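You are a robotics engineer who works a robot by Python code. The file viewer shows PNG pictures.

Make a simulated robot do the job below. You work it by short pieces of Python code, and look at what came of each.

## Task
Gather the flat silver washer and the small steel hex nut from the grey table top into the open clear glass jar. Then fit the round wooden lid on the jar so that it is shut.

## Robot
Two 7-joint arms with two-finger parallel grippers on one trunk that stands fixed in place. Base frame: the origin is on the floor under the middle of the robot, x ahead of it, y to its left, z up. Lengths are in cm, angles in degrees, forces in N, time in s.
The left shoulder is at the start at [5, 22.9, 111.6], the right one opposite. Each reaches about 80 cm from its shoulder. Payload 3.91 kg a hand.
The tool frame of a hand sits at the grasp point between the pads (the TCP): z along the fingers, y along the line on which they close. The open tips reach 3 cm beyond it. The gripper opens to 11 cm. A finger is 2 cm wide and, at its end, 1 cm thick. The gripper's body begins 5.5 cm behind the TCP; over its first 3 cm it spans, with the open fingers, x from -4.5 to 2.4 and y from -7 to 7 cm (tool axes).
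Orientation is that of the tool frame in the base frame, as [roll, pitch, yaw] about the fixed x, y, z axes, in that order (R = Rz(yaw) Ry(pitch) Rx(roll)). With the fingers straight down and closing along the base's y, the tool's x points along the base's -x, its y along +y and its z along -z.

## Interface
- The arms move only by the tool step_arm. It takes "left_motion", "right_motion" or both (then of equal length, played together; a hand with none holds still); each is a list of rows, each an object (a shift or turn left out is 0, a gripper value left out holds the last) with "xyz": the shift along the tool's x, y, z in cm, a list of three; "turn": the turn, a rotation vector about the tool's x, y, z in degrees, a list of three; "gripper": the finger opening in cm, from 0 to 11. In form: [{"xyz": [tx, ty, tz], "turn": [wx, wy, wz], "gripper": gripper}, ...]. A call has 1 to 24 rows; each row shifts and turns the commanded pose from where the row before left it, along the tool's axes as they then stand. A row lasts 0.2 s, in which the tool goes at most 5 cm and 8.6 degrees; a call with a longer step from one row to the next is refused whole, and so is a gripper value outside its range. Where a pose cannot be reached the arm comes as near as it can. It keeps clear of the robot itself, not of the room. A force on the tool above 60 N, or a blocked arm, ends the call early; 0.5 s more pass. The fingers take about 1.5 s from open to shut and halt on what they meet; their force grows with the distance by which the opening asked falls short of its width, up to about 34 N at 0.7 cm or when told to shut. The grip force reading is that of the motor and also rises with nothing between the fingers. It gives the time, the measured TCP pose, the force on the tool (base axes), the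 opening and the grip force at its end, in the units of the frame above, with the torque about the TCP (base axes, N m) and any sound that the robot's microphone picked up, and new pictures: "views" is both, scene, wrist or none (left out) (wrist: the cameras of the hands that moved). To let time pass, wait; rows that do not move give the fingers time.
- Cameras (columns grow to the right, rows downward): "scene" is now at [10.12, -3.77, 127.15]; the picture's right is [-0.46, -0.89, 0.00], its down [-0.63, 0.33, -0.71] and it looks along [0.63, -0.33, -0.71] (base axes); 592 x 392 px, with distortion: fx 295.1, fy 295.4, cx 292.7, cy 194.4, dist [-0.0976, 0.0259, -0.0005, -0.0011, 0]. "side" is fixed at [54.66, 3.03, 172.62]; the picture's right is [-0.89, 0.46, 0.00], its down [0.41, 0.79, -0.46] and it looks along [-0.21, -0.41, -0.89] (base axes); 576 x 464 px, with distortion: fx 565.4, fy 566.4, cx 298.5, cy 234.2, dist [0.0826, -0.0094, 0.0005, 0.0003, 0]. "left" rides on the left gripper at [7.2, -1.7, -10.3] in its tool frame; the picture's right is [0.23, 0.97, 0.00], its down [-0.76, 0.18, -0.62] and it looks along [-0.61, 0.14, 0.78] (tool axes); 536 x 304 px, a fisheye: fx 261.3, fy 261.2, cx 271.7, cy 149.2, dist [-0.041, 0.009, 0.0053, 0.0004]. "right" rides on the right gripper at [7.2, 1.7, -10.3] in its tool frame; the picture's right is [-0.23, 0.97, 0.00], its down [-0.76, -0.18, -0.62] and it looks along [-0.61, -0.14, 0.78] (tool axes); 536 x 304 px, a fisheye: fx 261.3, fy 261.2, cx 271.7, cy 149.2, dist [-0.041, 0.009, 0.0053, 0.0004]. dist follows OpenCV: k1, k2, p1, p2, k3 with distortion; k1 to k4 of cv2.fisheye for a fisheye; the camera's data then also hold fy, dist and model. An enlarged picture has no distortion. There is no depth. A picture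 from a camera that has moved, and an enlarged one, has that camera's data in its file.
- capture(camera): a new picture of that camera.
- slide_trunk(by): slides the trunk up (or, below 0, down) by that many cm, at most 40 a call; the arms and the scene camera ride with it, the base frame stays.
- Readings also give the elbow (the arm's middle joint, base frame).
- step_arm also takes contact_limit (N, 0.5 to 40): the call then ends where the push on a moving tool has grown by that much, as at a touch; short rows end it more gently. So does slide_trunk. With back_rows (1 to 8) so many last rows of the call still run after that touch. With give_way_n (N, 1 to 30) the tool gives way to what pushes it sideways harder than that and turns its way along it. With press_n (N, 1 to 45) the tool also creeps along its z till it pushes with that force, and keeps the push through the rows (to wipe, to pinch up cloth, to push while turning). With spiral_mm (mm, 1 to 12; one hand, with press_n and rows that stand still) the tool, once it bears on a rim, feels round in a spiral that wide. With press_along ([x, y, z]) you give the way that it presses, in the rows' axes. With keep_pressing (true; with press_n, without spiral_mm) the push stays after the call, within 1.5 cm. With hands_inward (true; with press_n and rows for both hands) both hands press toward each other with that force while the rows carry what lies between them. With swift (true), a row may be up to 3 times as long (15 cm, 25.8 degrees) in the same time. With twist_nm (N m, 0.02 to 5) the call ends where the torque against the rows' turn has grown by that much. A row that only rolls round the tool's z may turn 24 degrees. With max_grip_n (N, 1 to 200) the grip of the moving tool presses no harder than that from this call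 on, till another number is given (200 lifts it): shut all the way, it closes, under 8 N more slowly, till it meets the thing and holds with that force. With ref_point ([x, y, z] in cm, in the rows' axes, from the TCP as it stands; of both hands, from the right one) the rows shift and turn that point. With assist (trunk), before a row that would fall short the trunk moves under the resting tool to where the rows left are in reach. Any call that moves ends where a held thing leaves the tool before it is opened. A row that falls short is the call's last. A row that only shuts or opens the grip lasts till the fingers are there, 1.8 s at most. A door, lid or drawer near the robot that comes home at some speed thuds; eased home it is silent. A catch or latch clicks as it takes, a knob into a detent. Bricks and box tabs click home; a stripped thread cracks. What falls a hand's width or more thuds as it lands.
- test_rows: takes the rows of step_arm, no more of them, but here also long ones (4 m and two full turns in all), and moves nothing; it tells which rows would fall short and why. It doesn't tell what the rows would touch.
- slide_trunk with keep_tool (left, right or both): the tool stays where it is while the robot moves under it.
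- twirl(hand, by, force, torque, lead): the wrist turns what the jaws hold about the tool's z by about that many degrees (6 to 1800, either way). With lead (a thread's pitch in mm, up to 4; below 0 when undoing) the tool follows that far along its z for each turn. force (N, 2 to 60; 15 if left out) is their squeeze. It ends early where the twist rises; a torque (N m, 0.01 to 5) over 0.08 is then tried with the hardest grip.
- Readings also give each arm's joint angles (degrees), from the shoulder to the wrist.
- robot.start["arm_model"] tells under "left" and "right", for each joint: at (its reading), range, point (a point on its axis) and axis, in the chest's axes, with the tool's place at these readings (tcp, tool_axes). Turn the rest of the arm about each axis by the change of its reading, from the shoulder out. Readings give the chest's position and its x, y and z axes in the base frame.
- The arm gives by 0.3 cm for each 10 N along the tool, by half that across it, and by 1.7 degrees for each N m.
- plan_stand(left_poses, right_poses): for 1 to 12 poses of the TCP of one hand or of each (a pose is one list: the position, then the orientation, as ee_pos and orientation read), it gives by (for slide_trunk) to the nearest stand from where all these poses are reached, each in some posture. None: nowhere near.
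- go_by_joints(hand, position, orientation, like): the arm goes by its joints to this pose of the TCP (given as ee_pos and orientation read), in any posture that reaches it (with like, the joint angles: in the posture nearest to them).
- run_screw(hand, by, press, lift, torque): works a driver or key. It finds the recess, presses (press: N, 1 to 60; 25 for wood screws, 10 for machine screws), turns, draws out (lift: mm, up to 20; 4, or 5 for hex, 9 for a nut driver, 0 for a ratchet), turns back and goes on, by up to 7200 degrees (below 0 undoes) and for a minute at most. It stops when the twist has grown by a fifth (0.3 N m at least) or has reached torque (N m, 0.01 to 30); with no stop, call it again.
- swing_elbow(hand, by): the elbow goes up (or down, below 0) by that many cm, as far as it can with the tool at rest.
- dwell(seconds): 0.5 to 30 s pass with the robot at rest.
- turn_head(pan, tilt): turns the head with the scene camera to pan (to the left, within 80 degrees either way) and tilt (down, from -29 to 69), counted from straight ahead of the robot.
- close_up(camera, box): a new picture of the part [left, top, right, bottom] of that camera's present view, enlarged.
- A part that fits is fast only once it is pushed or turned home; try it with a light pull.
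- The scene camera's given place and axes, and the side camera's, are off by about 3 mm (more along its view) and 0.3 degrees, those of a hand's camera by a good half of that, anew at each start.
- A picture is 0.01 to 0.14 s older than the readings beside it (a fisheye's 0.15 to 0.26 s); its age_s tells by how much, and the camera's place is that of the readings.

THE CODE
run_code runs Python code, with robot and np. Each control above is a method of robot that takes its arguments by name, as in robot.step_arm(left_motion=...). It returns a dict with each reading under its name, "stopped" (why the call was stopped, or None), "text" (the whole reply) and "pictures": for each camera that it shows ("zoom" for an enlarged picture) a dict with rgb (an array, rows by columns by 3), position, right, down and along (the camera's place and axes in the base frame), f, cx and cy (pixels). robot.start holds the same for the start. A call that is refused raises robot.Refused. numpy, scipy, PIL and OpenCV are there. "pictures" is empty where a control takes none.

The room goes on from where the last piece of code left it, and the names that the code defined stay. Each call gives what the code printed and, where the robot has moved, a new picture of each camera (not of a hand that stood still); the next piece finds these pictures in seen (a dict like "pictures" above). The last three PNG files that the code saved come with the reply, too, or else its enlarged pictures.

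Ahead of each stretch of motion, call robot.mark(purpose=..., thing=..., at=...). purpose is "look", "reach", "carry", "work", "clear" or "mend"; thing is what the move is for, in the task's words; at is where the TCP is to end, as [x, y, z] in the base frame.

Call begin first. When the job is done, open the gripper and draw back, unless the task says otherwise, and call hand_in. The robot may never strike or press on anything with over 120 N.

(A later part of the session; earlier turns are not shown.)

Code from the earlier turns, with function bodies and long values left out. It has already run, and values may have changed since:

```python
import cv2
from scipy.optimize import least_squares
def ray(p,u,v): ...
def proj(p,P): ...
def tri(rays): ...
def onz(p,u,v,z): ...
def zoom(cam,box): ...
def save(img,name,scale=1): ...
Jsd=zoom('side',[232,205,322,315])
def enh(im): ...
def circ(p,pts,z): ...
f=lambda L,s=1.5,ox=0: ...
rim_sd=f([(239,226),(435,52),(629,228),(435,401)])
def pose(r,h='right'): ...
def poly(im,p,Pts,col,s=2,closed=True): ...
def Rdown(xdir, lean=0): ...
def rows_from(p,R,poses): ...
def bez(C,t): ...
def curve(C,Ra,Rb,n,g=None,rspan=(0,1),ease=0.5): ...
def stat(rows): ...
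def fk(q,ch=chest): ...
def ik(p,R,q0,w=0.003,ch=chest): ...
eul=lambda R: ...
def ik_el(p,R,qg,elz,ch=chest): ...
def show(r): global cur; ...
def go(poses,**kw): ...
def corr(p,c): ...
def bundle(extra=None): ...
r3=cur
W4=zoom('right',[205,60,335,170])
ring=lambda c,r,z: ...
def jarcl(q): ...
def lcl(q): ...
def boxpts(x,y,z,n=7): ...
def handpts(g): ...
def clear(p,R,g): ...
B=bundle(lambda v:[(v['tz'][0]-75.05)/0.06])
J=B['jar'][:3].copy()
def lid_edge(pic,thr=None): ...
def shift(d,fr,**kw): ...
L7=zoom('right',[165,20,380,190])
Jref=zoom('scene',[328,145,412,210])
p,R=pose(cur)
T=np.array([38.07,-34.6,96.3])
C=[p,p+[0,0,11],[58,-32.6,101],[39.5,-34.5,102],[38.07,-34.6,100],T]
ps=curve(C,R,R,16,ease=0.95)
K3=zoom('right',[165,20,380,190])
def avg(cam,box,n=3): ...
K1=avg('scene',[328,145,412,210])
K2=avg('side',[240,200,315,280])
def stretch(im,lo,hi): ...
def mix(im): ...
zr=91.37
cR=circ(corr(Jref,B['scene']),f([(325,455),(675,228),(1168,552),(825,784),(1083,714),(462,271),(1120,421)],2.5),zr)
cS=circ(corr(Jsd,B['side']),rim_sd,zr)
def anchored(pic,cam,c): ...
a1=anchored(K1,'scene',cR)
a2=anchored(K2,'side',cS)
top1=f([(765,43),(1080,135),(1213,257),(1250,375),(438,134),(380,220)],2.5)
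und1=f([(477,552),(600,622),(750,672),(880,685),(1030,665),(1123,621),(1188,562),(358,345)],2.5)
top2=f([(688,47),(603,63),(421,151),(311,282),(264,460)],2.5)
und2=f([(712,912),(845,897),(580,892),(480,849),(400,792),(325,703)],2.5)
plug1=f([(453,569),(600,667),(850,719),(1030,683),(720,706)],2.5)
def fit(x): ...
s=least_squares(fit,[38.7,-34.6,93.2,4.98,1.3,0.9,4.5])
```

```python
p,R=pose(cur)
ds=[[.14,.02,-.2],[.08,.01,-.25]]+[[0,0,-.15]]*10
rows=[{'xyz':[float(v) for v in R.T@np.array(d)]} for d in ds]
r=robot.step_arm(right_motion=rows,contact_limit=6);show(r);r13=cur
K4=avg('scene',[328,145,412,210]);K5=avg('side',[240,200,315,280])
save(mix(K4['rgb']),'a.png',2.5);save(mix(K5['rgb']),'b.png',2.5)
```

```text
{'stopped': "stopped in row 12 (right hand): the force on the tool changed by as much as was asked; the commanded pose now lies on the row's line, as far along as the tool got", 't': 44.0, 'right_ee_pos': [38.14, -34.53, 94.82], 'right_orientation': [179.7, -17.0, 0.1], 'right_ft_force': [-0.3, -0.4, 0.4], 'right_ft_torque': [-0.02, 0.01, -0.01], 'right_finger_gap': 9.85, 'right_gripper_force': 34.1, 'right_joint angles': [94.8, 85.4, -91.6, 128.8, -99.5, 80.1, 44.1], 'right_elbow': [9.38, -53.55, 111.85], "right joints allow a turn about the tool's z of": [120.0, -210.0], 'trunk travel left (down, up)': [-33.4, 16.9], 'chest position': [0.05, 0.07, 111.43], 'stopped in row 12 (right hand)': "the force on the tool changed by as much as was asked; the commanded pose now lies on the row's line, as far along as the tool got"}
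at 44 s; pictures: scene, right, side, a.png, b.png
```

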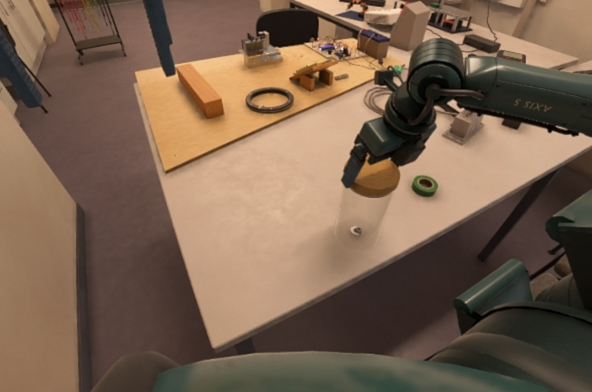

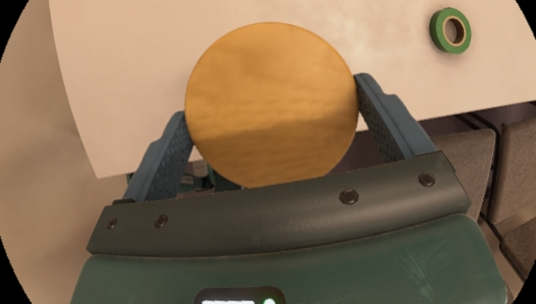

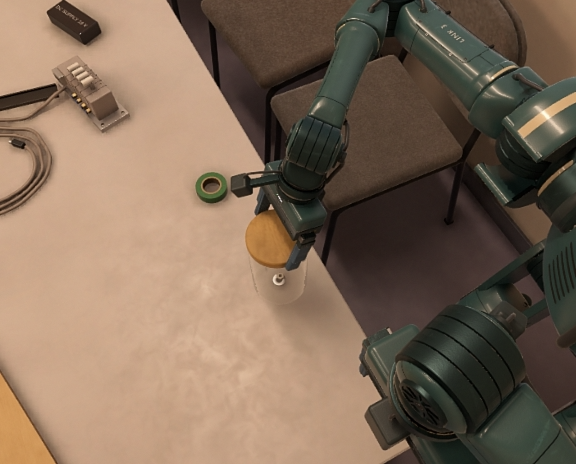

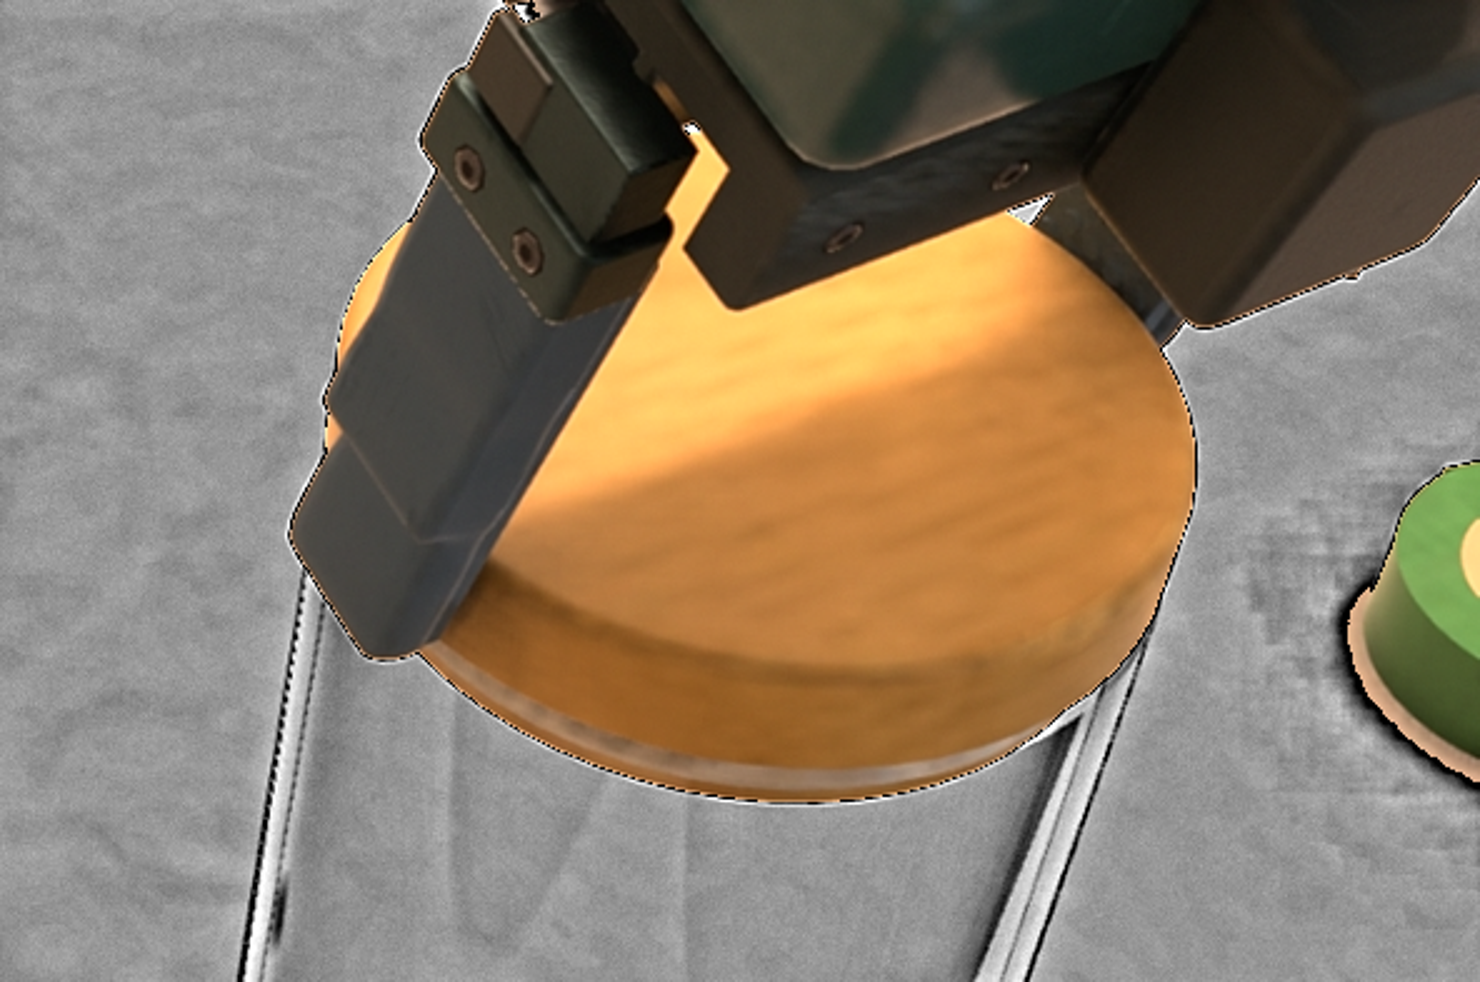

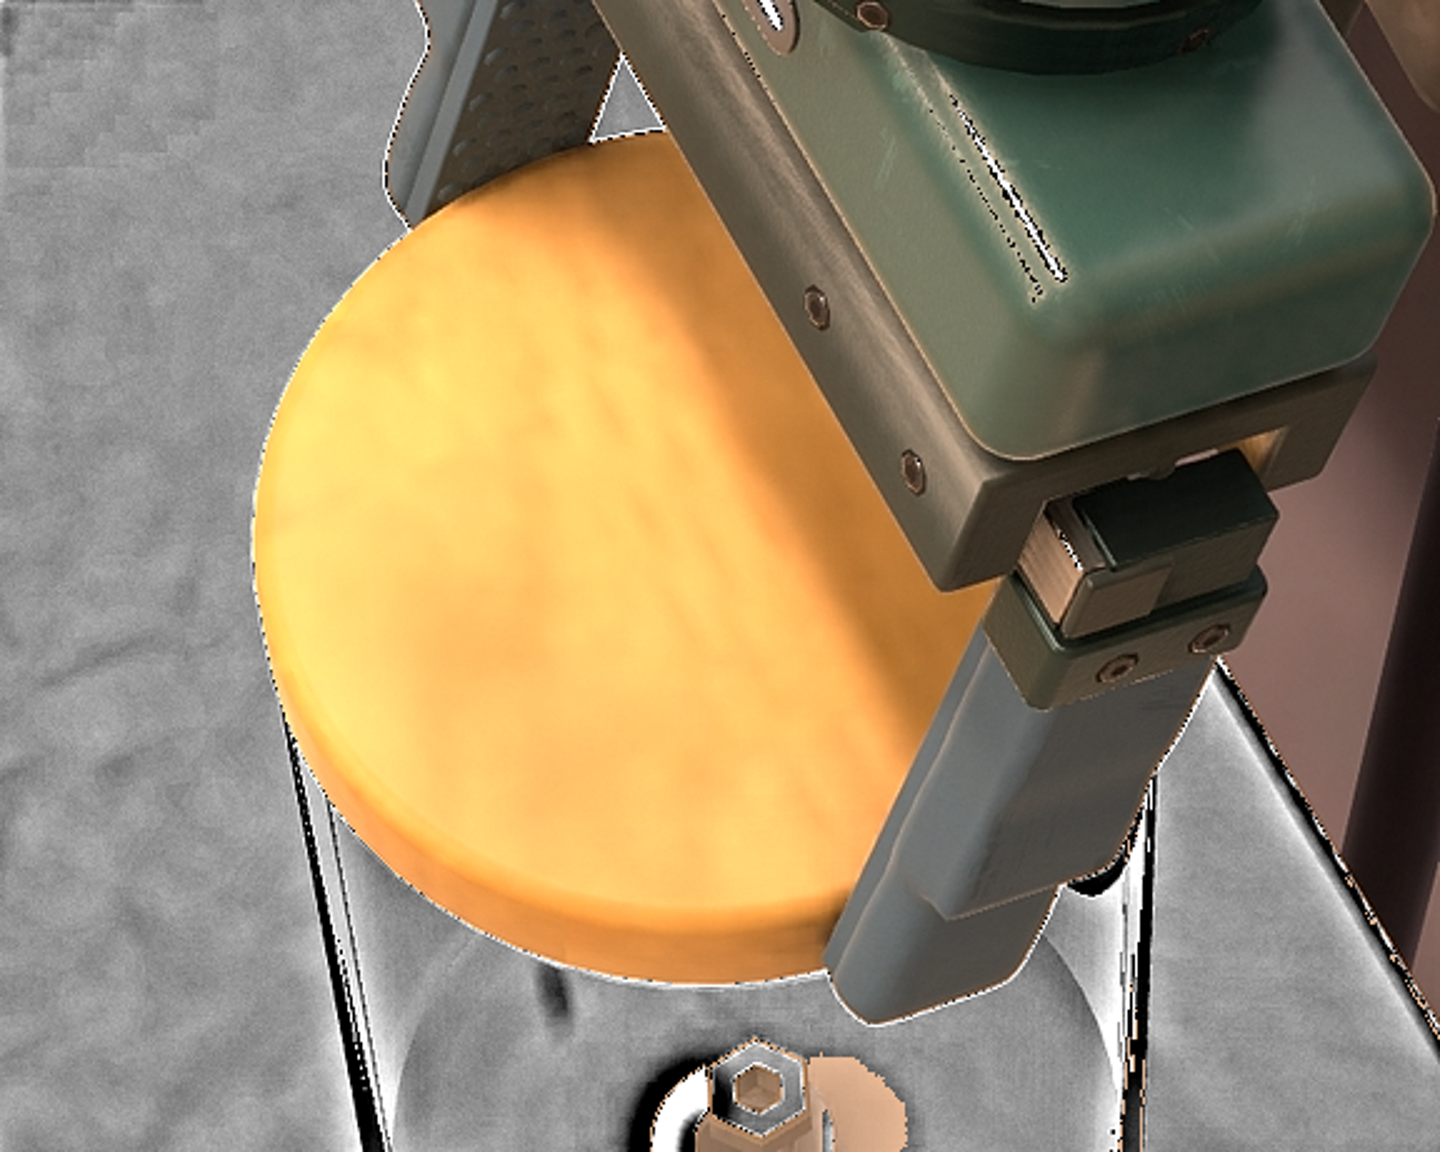

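```python
p,R=pose(cur)
robot.mark(purpose='work',thing='round wooden lid',at=[38.1,-34.55,94.55])
dn=[float(v) for v in R.T@np.array([0,0,-1.])]
r=robot.step_arm(right_motion=[{} for _ in range(7)],press_n=30,press_along=dn);show(r);r14=cur
K6=avg('scene',[328,145,412,210]);K7=avg('side',[240,200,315,280]);K8=zoom('right',[165,20,380,190])
save(mix(K6['rgb']),'a.png',2.5);save(mix(K7['rgb']),'b.png',2.5);save(np.clip(K8['rgb']*1.25,0,255),'c.png',2)
```

```text
{'stopped': None, 't': 45.5, 'right_ee_pos': [38.18, -34.44, 94.57], 'right_orientation': [179.4, -18.0, 0.3], 'right_ft_force': [-1.5, -1.9, 26.4], 'right_mean force': [-4.14, -1.93, 21.57], 'right_ft_torque': [-0.1, -0.03, 0.0], 'right_finger_gap': 9.85, 'right_gripper_force': 34.0, 'right_joint angles': [93.8, 85.7, -91.7, 129.3, -101.3, 78.8, 44.6], 'right_elbow': [8.92, -53.87, 111.7], "right joints allow a turn about the tool's z of": [120.0, -210.0], 'trunk travel left (down, up)': [-33.4, 16.9], 'chest position': [-0.04, 0.1, 111.51], 'heard': 'snap'}
at 46 s; pictures: scene, side, a.png, b.png, c.png
```

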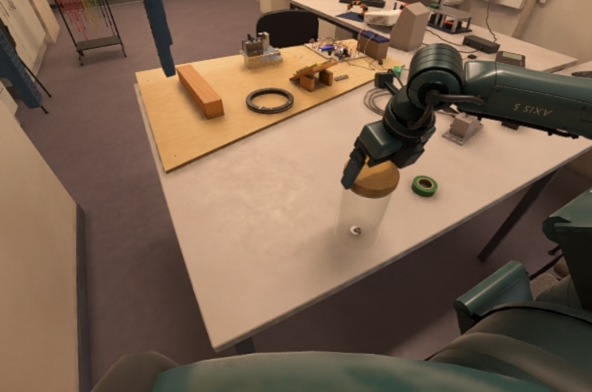

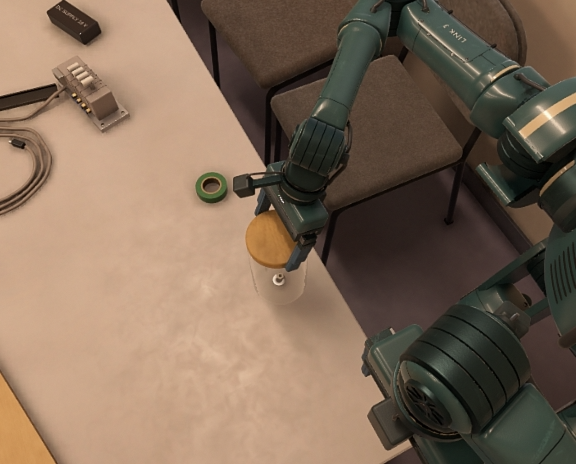

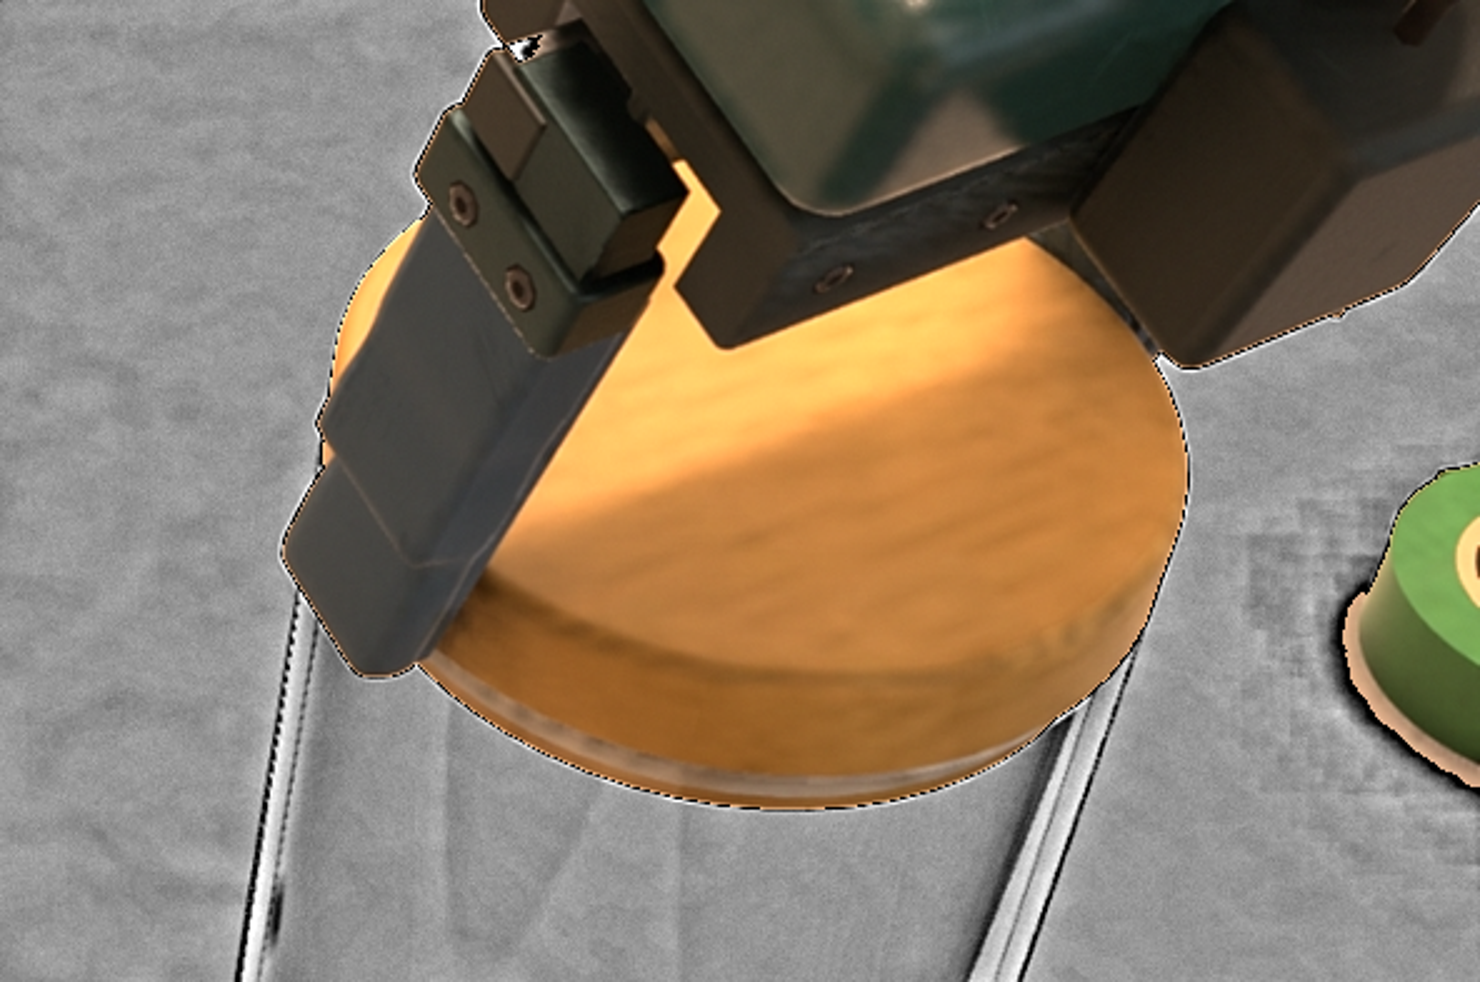

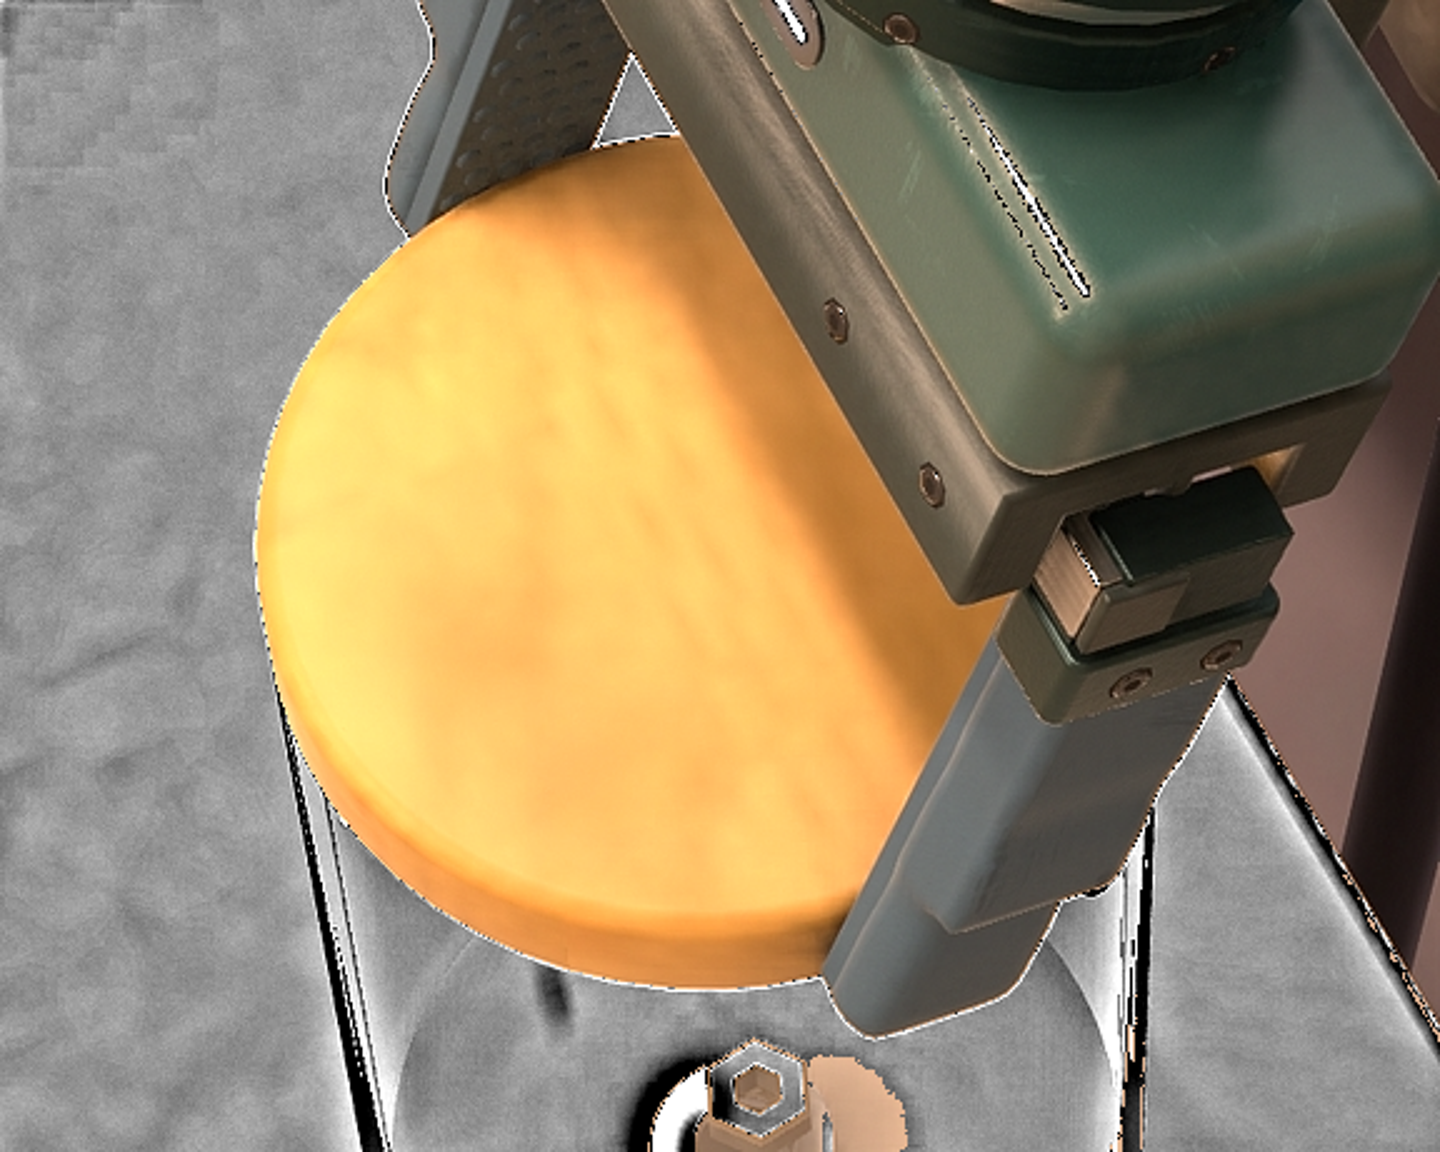

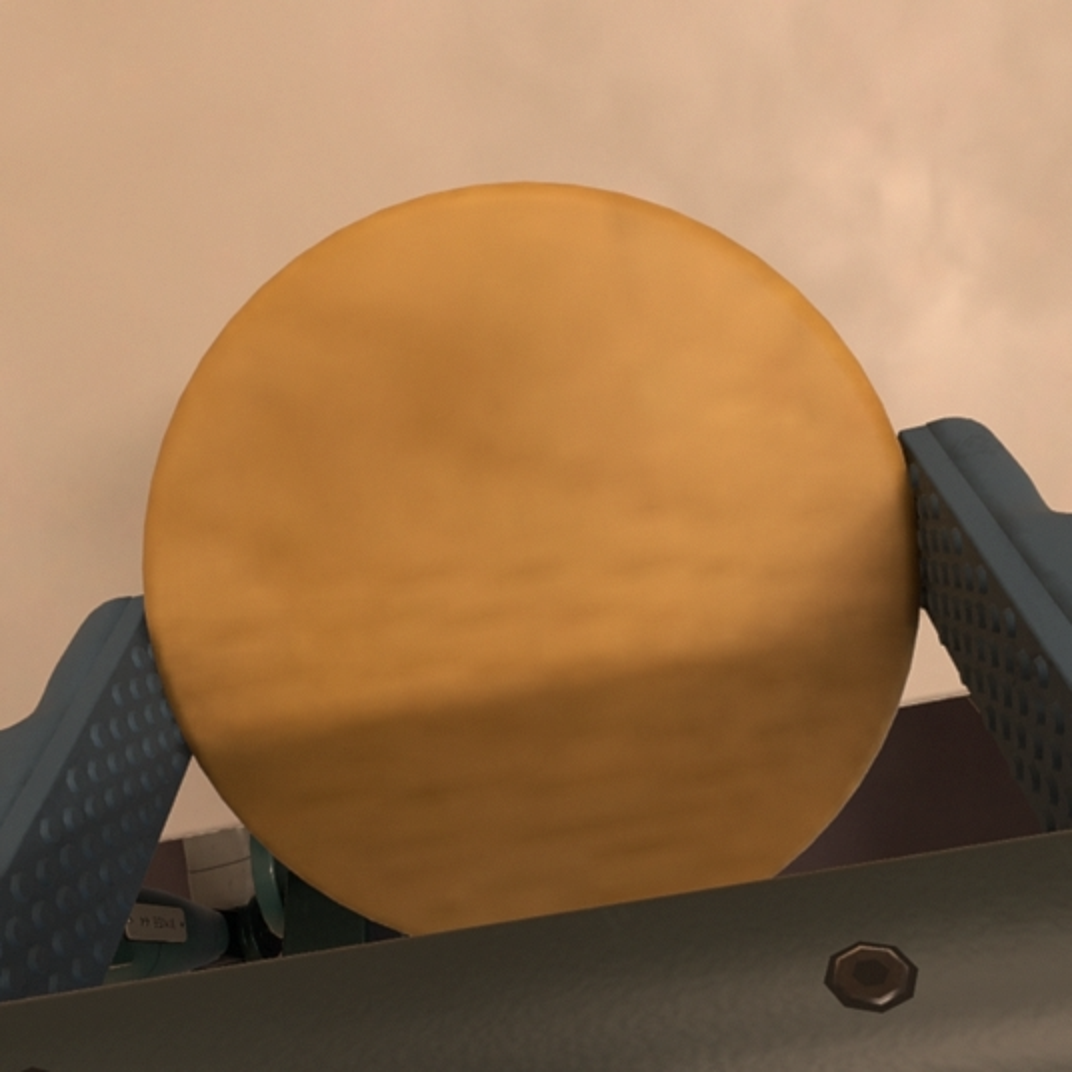

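```python
_,R=pose(r13)
robot.mark(purpose='work',thing='round wooden lid',at=[38.1,-34.55,95.0])
rows=[{'xyz':[float(v) for v in R.T@np.array([0,0,d])]} for d in (.13,.14,.13)]+[{},{},{}]
r=robot.step_arm(right_motion=rows);show(r)
K9=avg('scene',[320,152,412,258]);save(mix(K9['rgb']),'a.png',2)
K10=avg('side',[240,200,315,280]);save(mix(K10['rgb']),'b.png',2.5)
```

```text
{'stopped': None, 't': 46.8, 'right_ee_pos': [38.2, -34.43, 94.57], 'right_orientation': [179.4, -18.2, 0.3], 'right_ft_force': [-4.6, -0.3, 21.8], 'right_mean force': [-4.9, -0.59, 22.41], 'right_ft_torque': [-0.26, -0.08, -0.04], 'right_finger_gap': 9.85, 'right_gripper_force': 33.8, 'right_joint angles': [93.6, 85.7, -91.4, 129.3, -101.3, 78.9, 44.6], 'right_elbow': [8.92, -53.87, 111.7], "right joints allow a turn about the tool's z of": [120.0, -210.0], 'trunk travel left (down, up)': [-33.4, 16.9], 'chest position': [-0.01, 0.09, 111.5]}
at 47 s; pictures: scene, side, a.png, b.png
```

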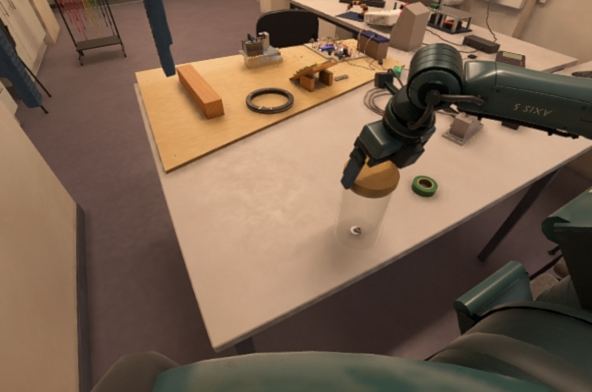

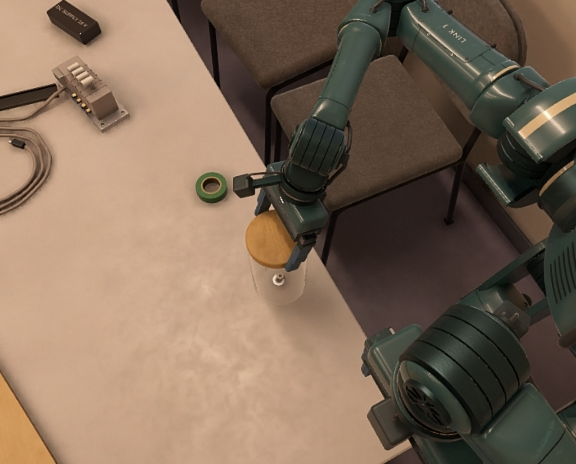

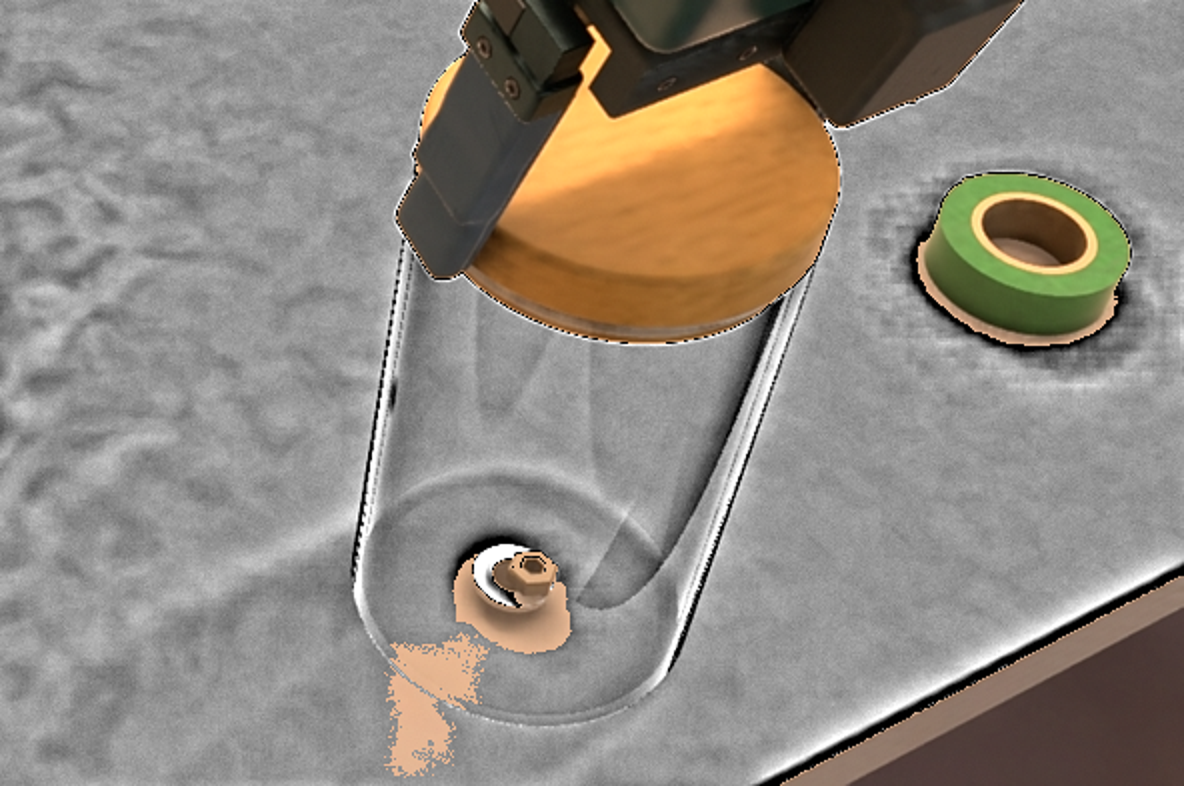

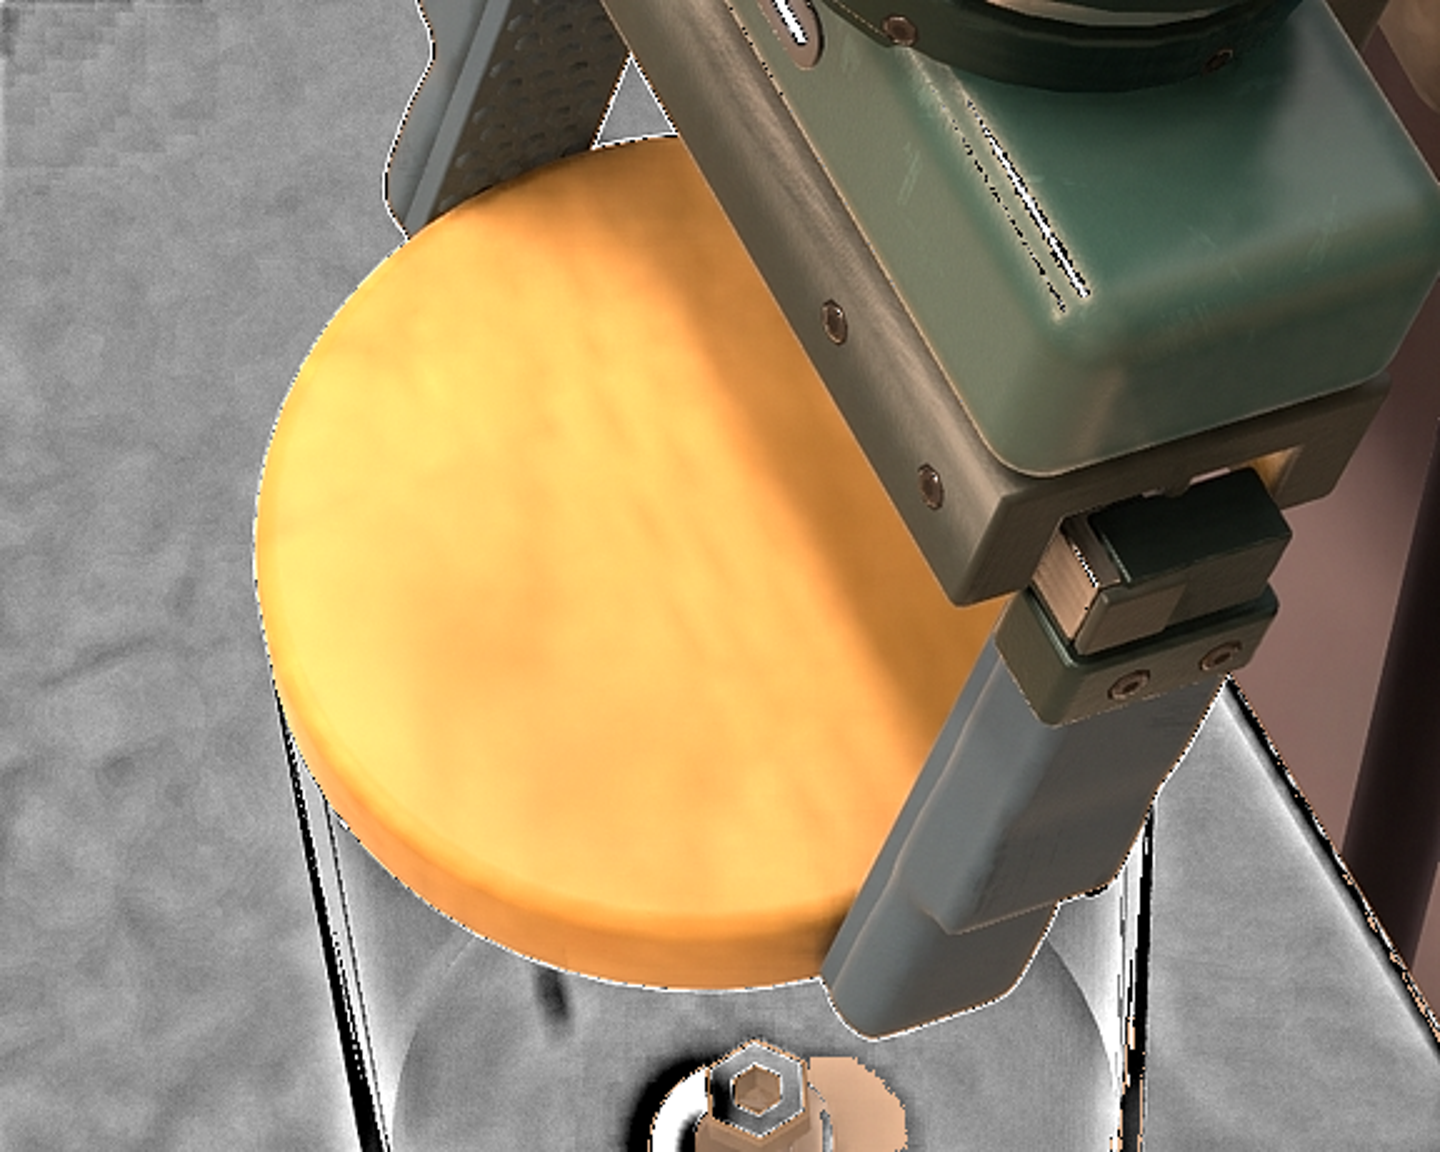

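```python
rows=[{'xyz':[float(v) for v in R.T@np.array([0,0,d])]} for d in (.4,.35,.25,.2)]+[{},{},{}]
r=robot.step_arm(right_motion=rows);show(r)
K11=avg('scene',[320,152,412,258]);save(mix(K11['rgb']),'a.png',2)
K12=avg('side',[240,200,315,280]);save(mix(K12['rgb']),'b.png',2.5)
```

```text
{'stopped': None, 't': 48.3, 'right_ee_pos': [38.18, -34.63, 94.71], 'right_orientation': [179.9, -17.1, 0.1], 'right_ft_force': [-1.3, 0.7, -0.4], 'right_mean force': [-0.54, 0.23, -0.01], 'right_ft_torque': [0.0, 0.03, 0.0], 'right_finger_gap': 9.85, 'right_gripper_force': 34.1, 'right_joint angles': [93.8, 85.5, -90.8, 128.8, -99.8, 79.8, 44.1], 'right_elbow': [9.21, -53.6, 111.88], "right joints allow a turn about the tool's z of": [120.0, -210.0], 'trunk travel left (down, up)': [-33.4, 16.9], 'chest position': [0.03, 0.07, 111.43], 'heard': 'pop'}
at 48 s; pictures: scene, side, a.png, b.png
```

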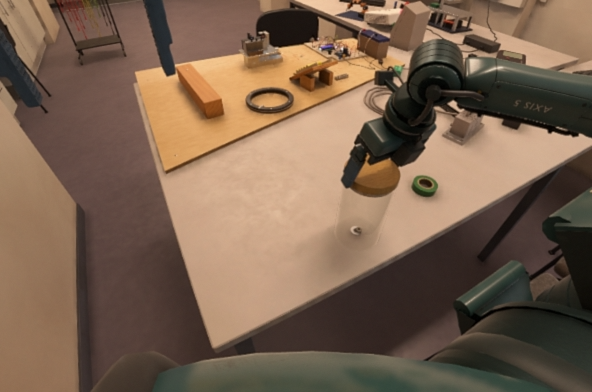

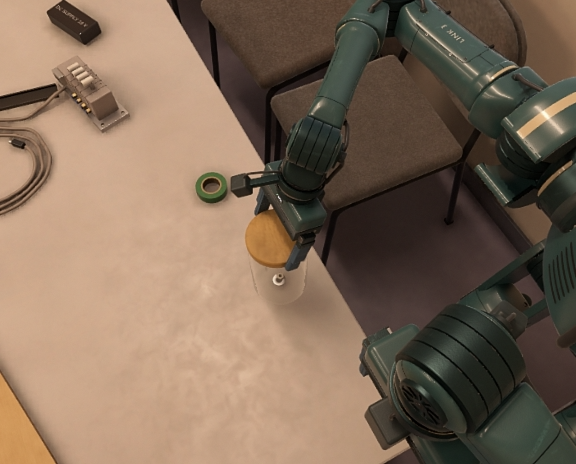

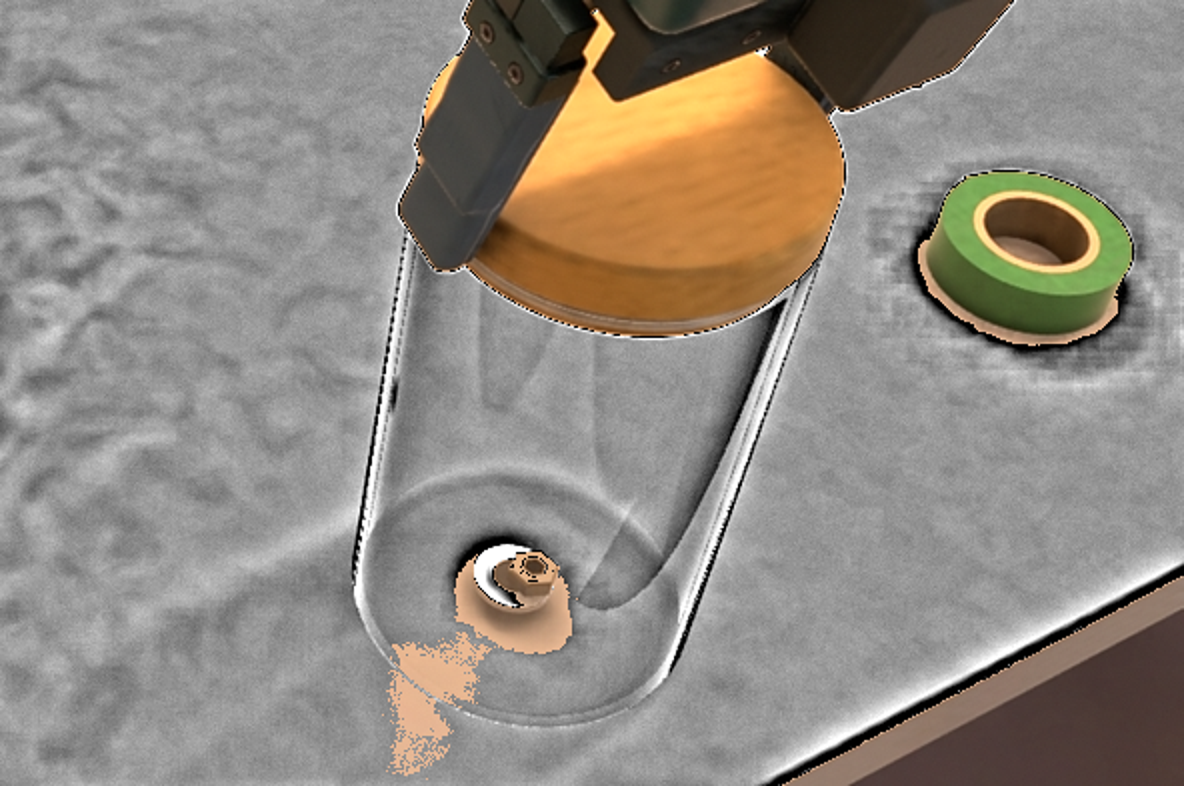

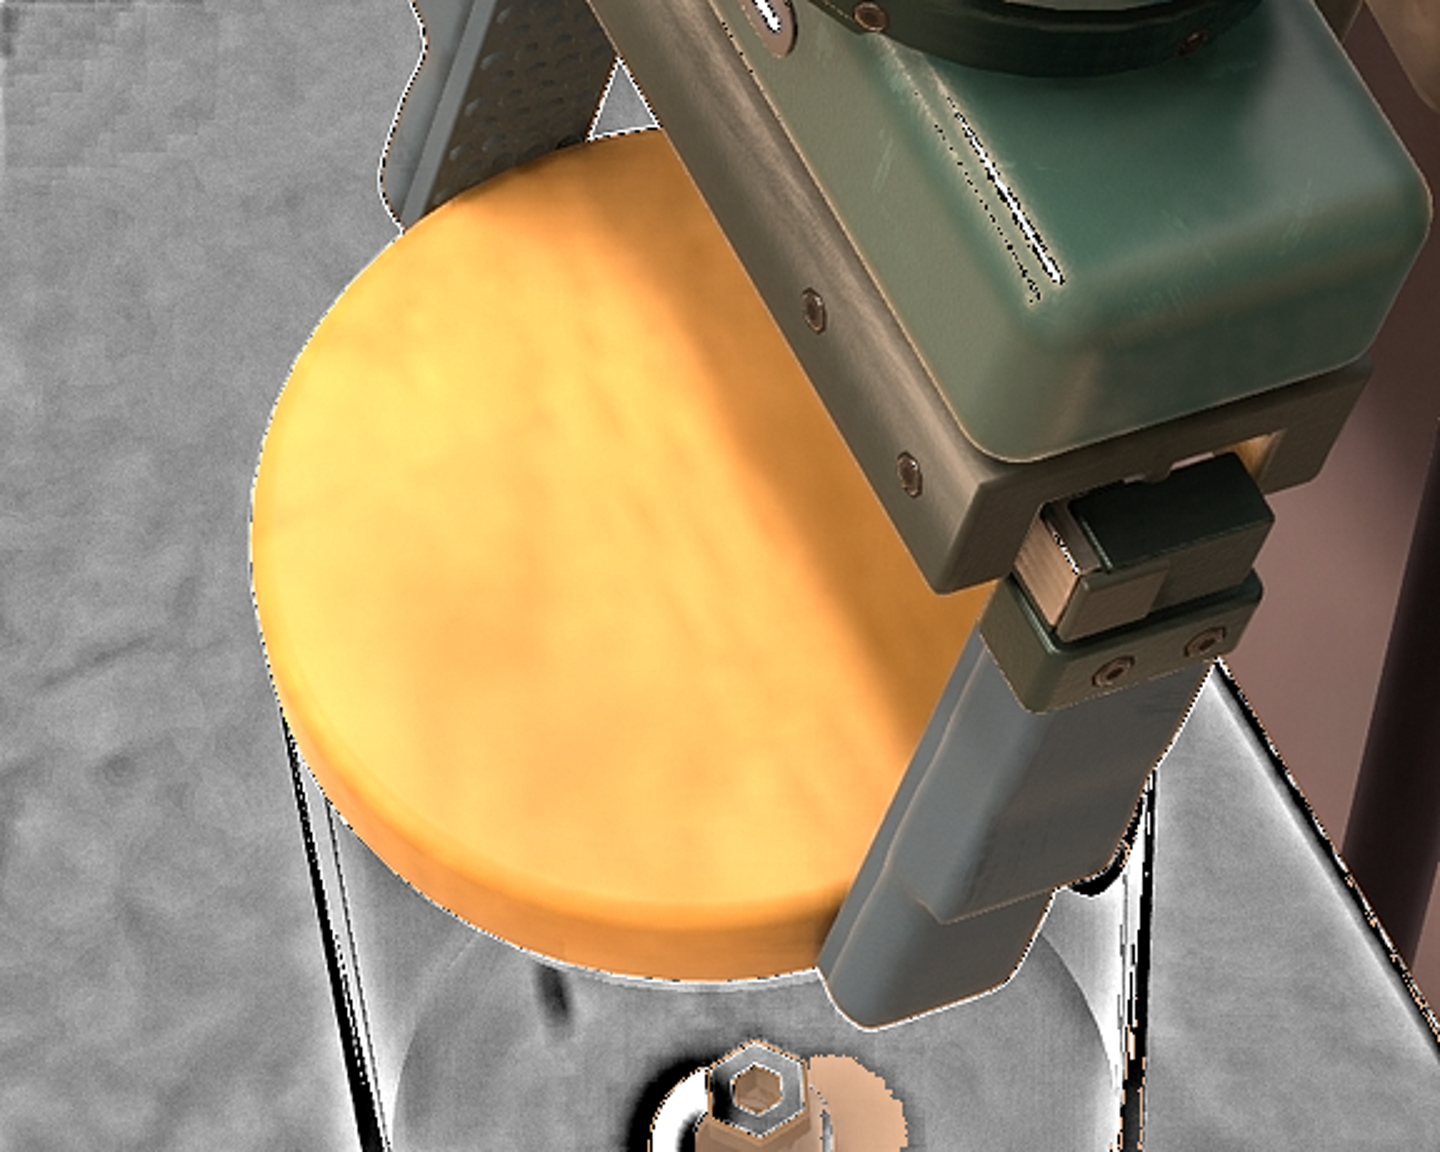

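```python
M1=avg('scene',[338,168,368,196]);save(np.clip(M1['rgb']*1.5,0,255),'a.png',2)
M2=avg('side',[276,250,306,276]);save(np.clip(M2['rgb']*1.5,0,255),'b.png',2)
M3=zoom('right',[165,20,380,190])
def lid_in_tool(pic):
    q=dict(pic);q.update(position=np.array([7.2,1.7,-10.3]));pp,RR=pose(r3)
    for k in('right','down','along'): q[k]=RR.T@W4[k]
    q=corr(q,B['right']);Rm=Rdown(0,17)
    for k in('position','right','down','along'): q[k]=Rm@q[k]
    e=lid_edge(pic);e=e[(e[:,1]<425)&~((e[:,1]>200)&(e[:,1]<385))][::4]
    D=np.array([ray(q,*a)[1] for a in e]);o=q['position']
    def res(x):
        n=np.array([np.radians(x[3]),np.radians(x[4]),1]);t=((x[:3]-o)@n)/(D@n);return np.linalg.norm(o+D*t[:,None]-x[:3],axis=1)-4.96
    return least_squares(res,[0.6,0,-2,0,0]).x
for nm,pic in(('table',L7),('hover',K3),('pressed',K8),('now',M3)): print(nm,lid_in_tool(pic))
print('tip corner z',(Rdown(0,17)@[-1,0,3]))
```

```text
table [ 0.639 -0.054 -1.932  0.165 -0.687]
hover [ 0.636 -0.055 -1.939  0.15  -0.577]
pressed [ 0.609 -0.061 -1.787  1.139 -0.779]
now [ 0.603 -0.061 -1.786  0.917 -1.024]
tip corner z [-0.079  0.    -3.161]
at 48 s; pictures: a.png, b.png
```

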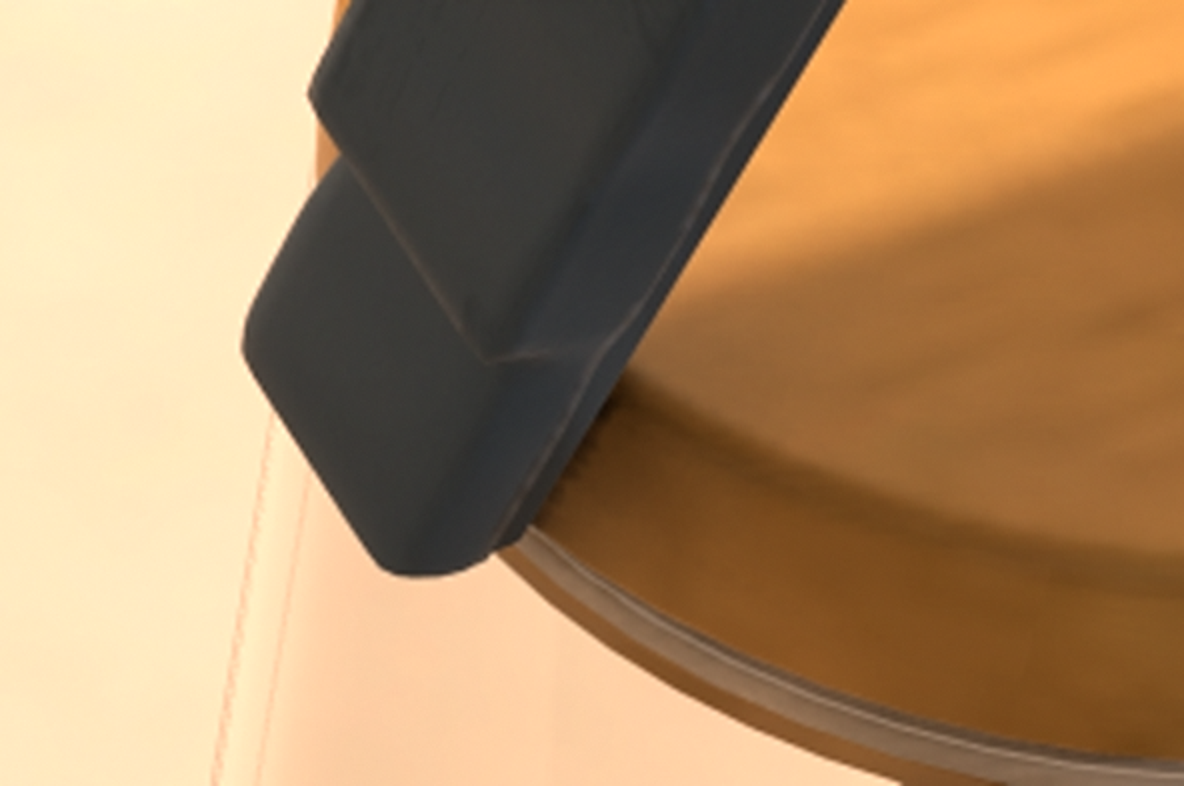

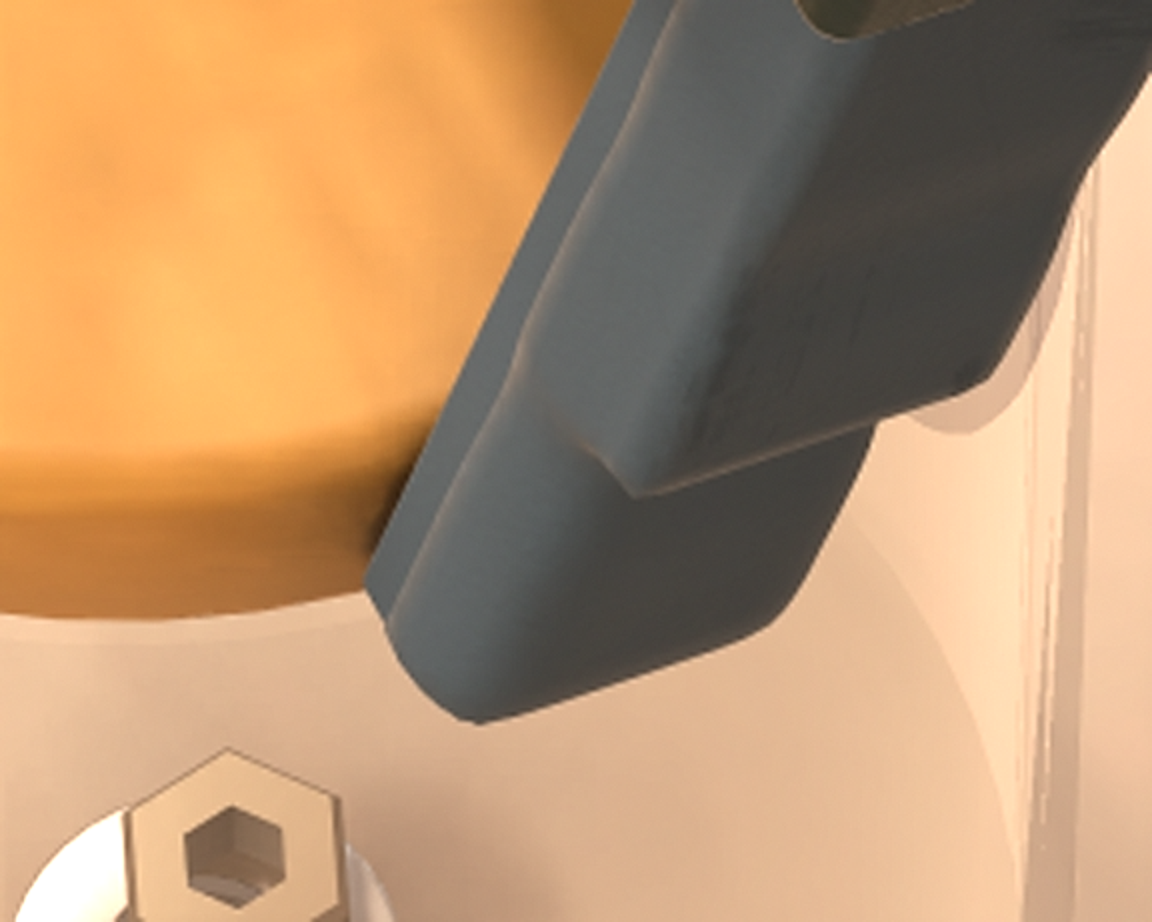

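```python
p,R=pose(cur)
RU=Rdown(0,0);T=p+[0.57,0.0,0.2]
robot.mark(purpose='mend',thing='round wooden lid',at=[float(v) for v in T])
ps=[(p,R,10.9)]+curve([p,T],R,RU,4,ease=0.6)
r=go(ps)
def lid_in_tool(pic,lean=0):
    q=dict(pic);q.update(position=np.array([7.2,1.7,-10.3]));pp,RR=pose(r3)
    for k in('right','down','along'): q[k]=RR.T@W4[k]
    q=corr(q,B['right']);Rm=Rdown(0,lean)
    for k in('position','right','down','along'): q[k]=Rm@q[k]
    return q
M4=zoom('right',[165,20,380,190]);q=lid_in_tool(M4)
im=np.clip(cv2.resize(M4['rgb'],None,fx=2,fy=2,interpolation=cv2.INTER_CUBIC)*1.25,0,255).astype(np.uint8)
poly(im,q,ring([0,-0.055],4.96,-2.15),(0,255,0));save(im,'a.png')
K13=avg('scene',[328,145,412,210]);save(mix(K13['rgb']),'b.png',2.5)
K14=avg('side',[240,200,315,280]);save(mix(K14['rgb']),'c.png',2.5)
```

```text
(5, np.float64(0.18), np.float64(5.24))
{'stopped': None, 't': 50.1, 'right_ee_pos': [38.75, -34.55, 94.8], 'right_orientation': [179.7, 0.0, 0.2], 'right_ft_force': [-0.5, 0.1, -0.1], 'right_ft_torque': [0.0, 0.0, 0.0], 'right_finger_gap': 10.86, 'right_gripper_force': 0.0, 'right_joint angles': [94.2, 75.4, -89.9, 116.0, -87.5, 93.4, 40.6], 'right_elbow': [14.6, -52.5, 112.11], "right joints allow a turn about the tool's z of": [130.0, -210.0], 'trunk travel left (down, up)': [-33.4, 16.9], 'chest position': [0.04, 0.07, 111.43]}
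at 50 s; pictures: scene, right, side, a.png, b.png, c.png
```

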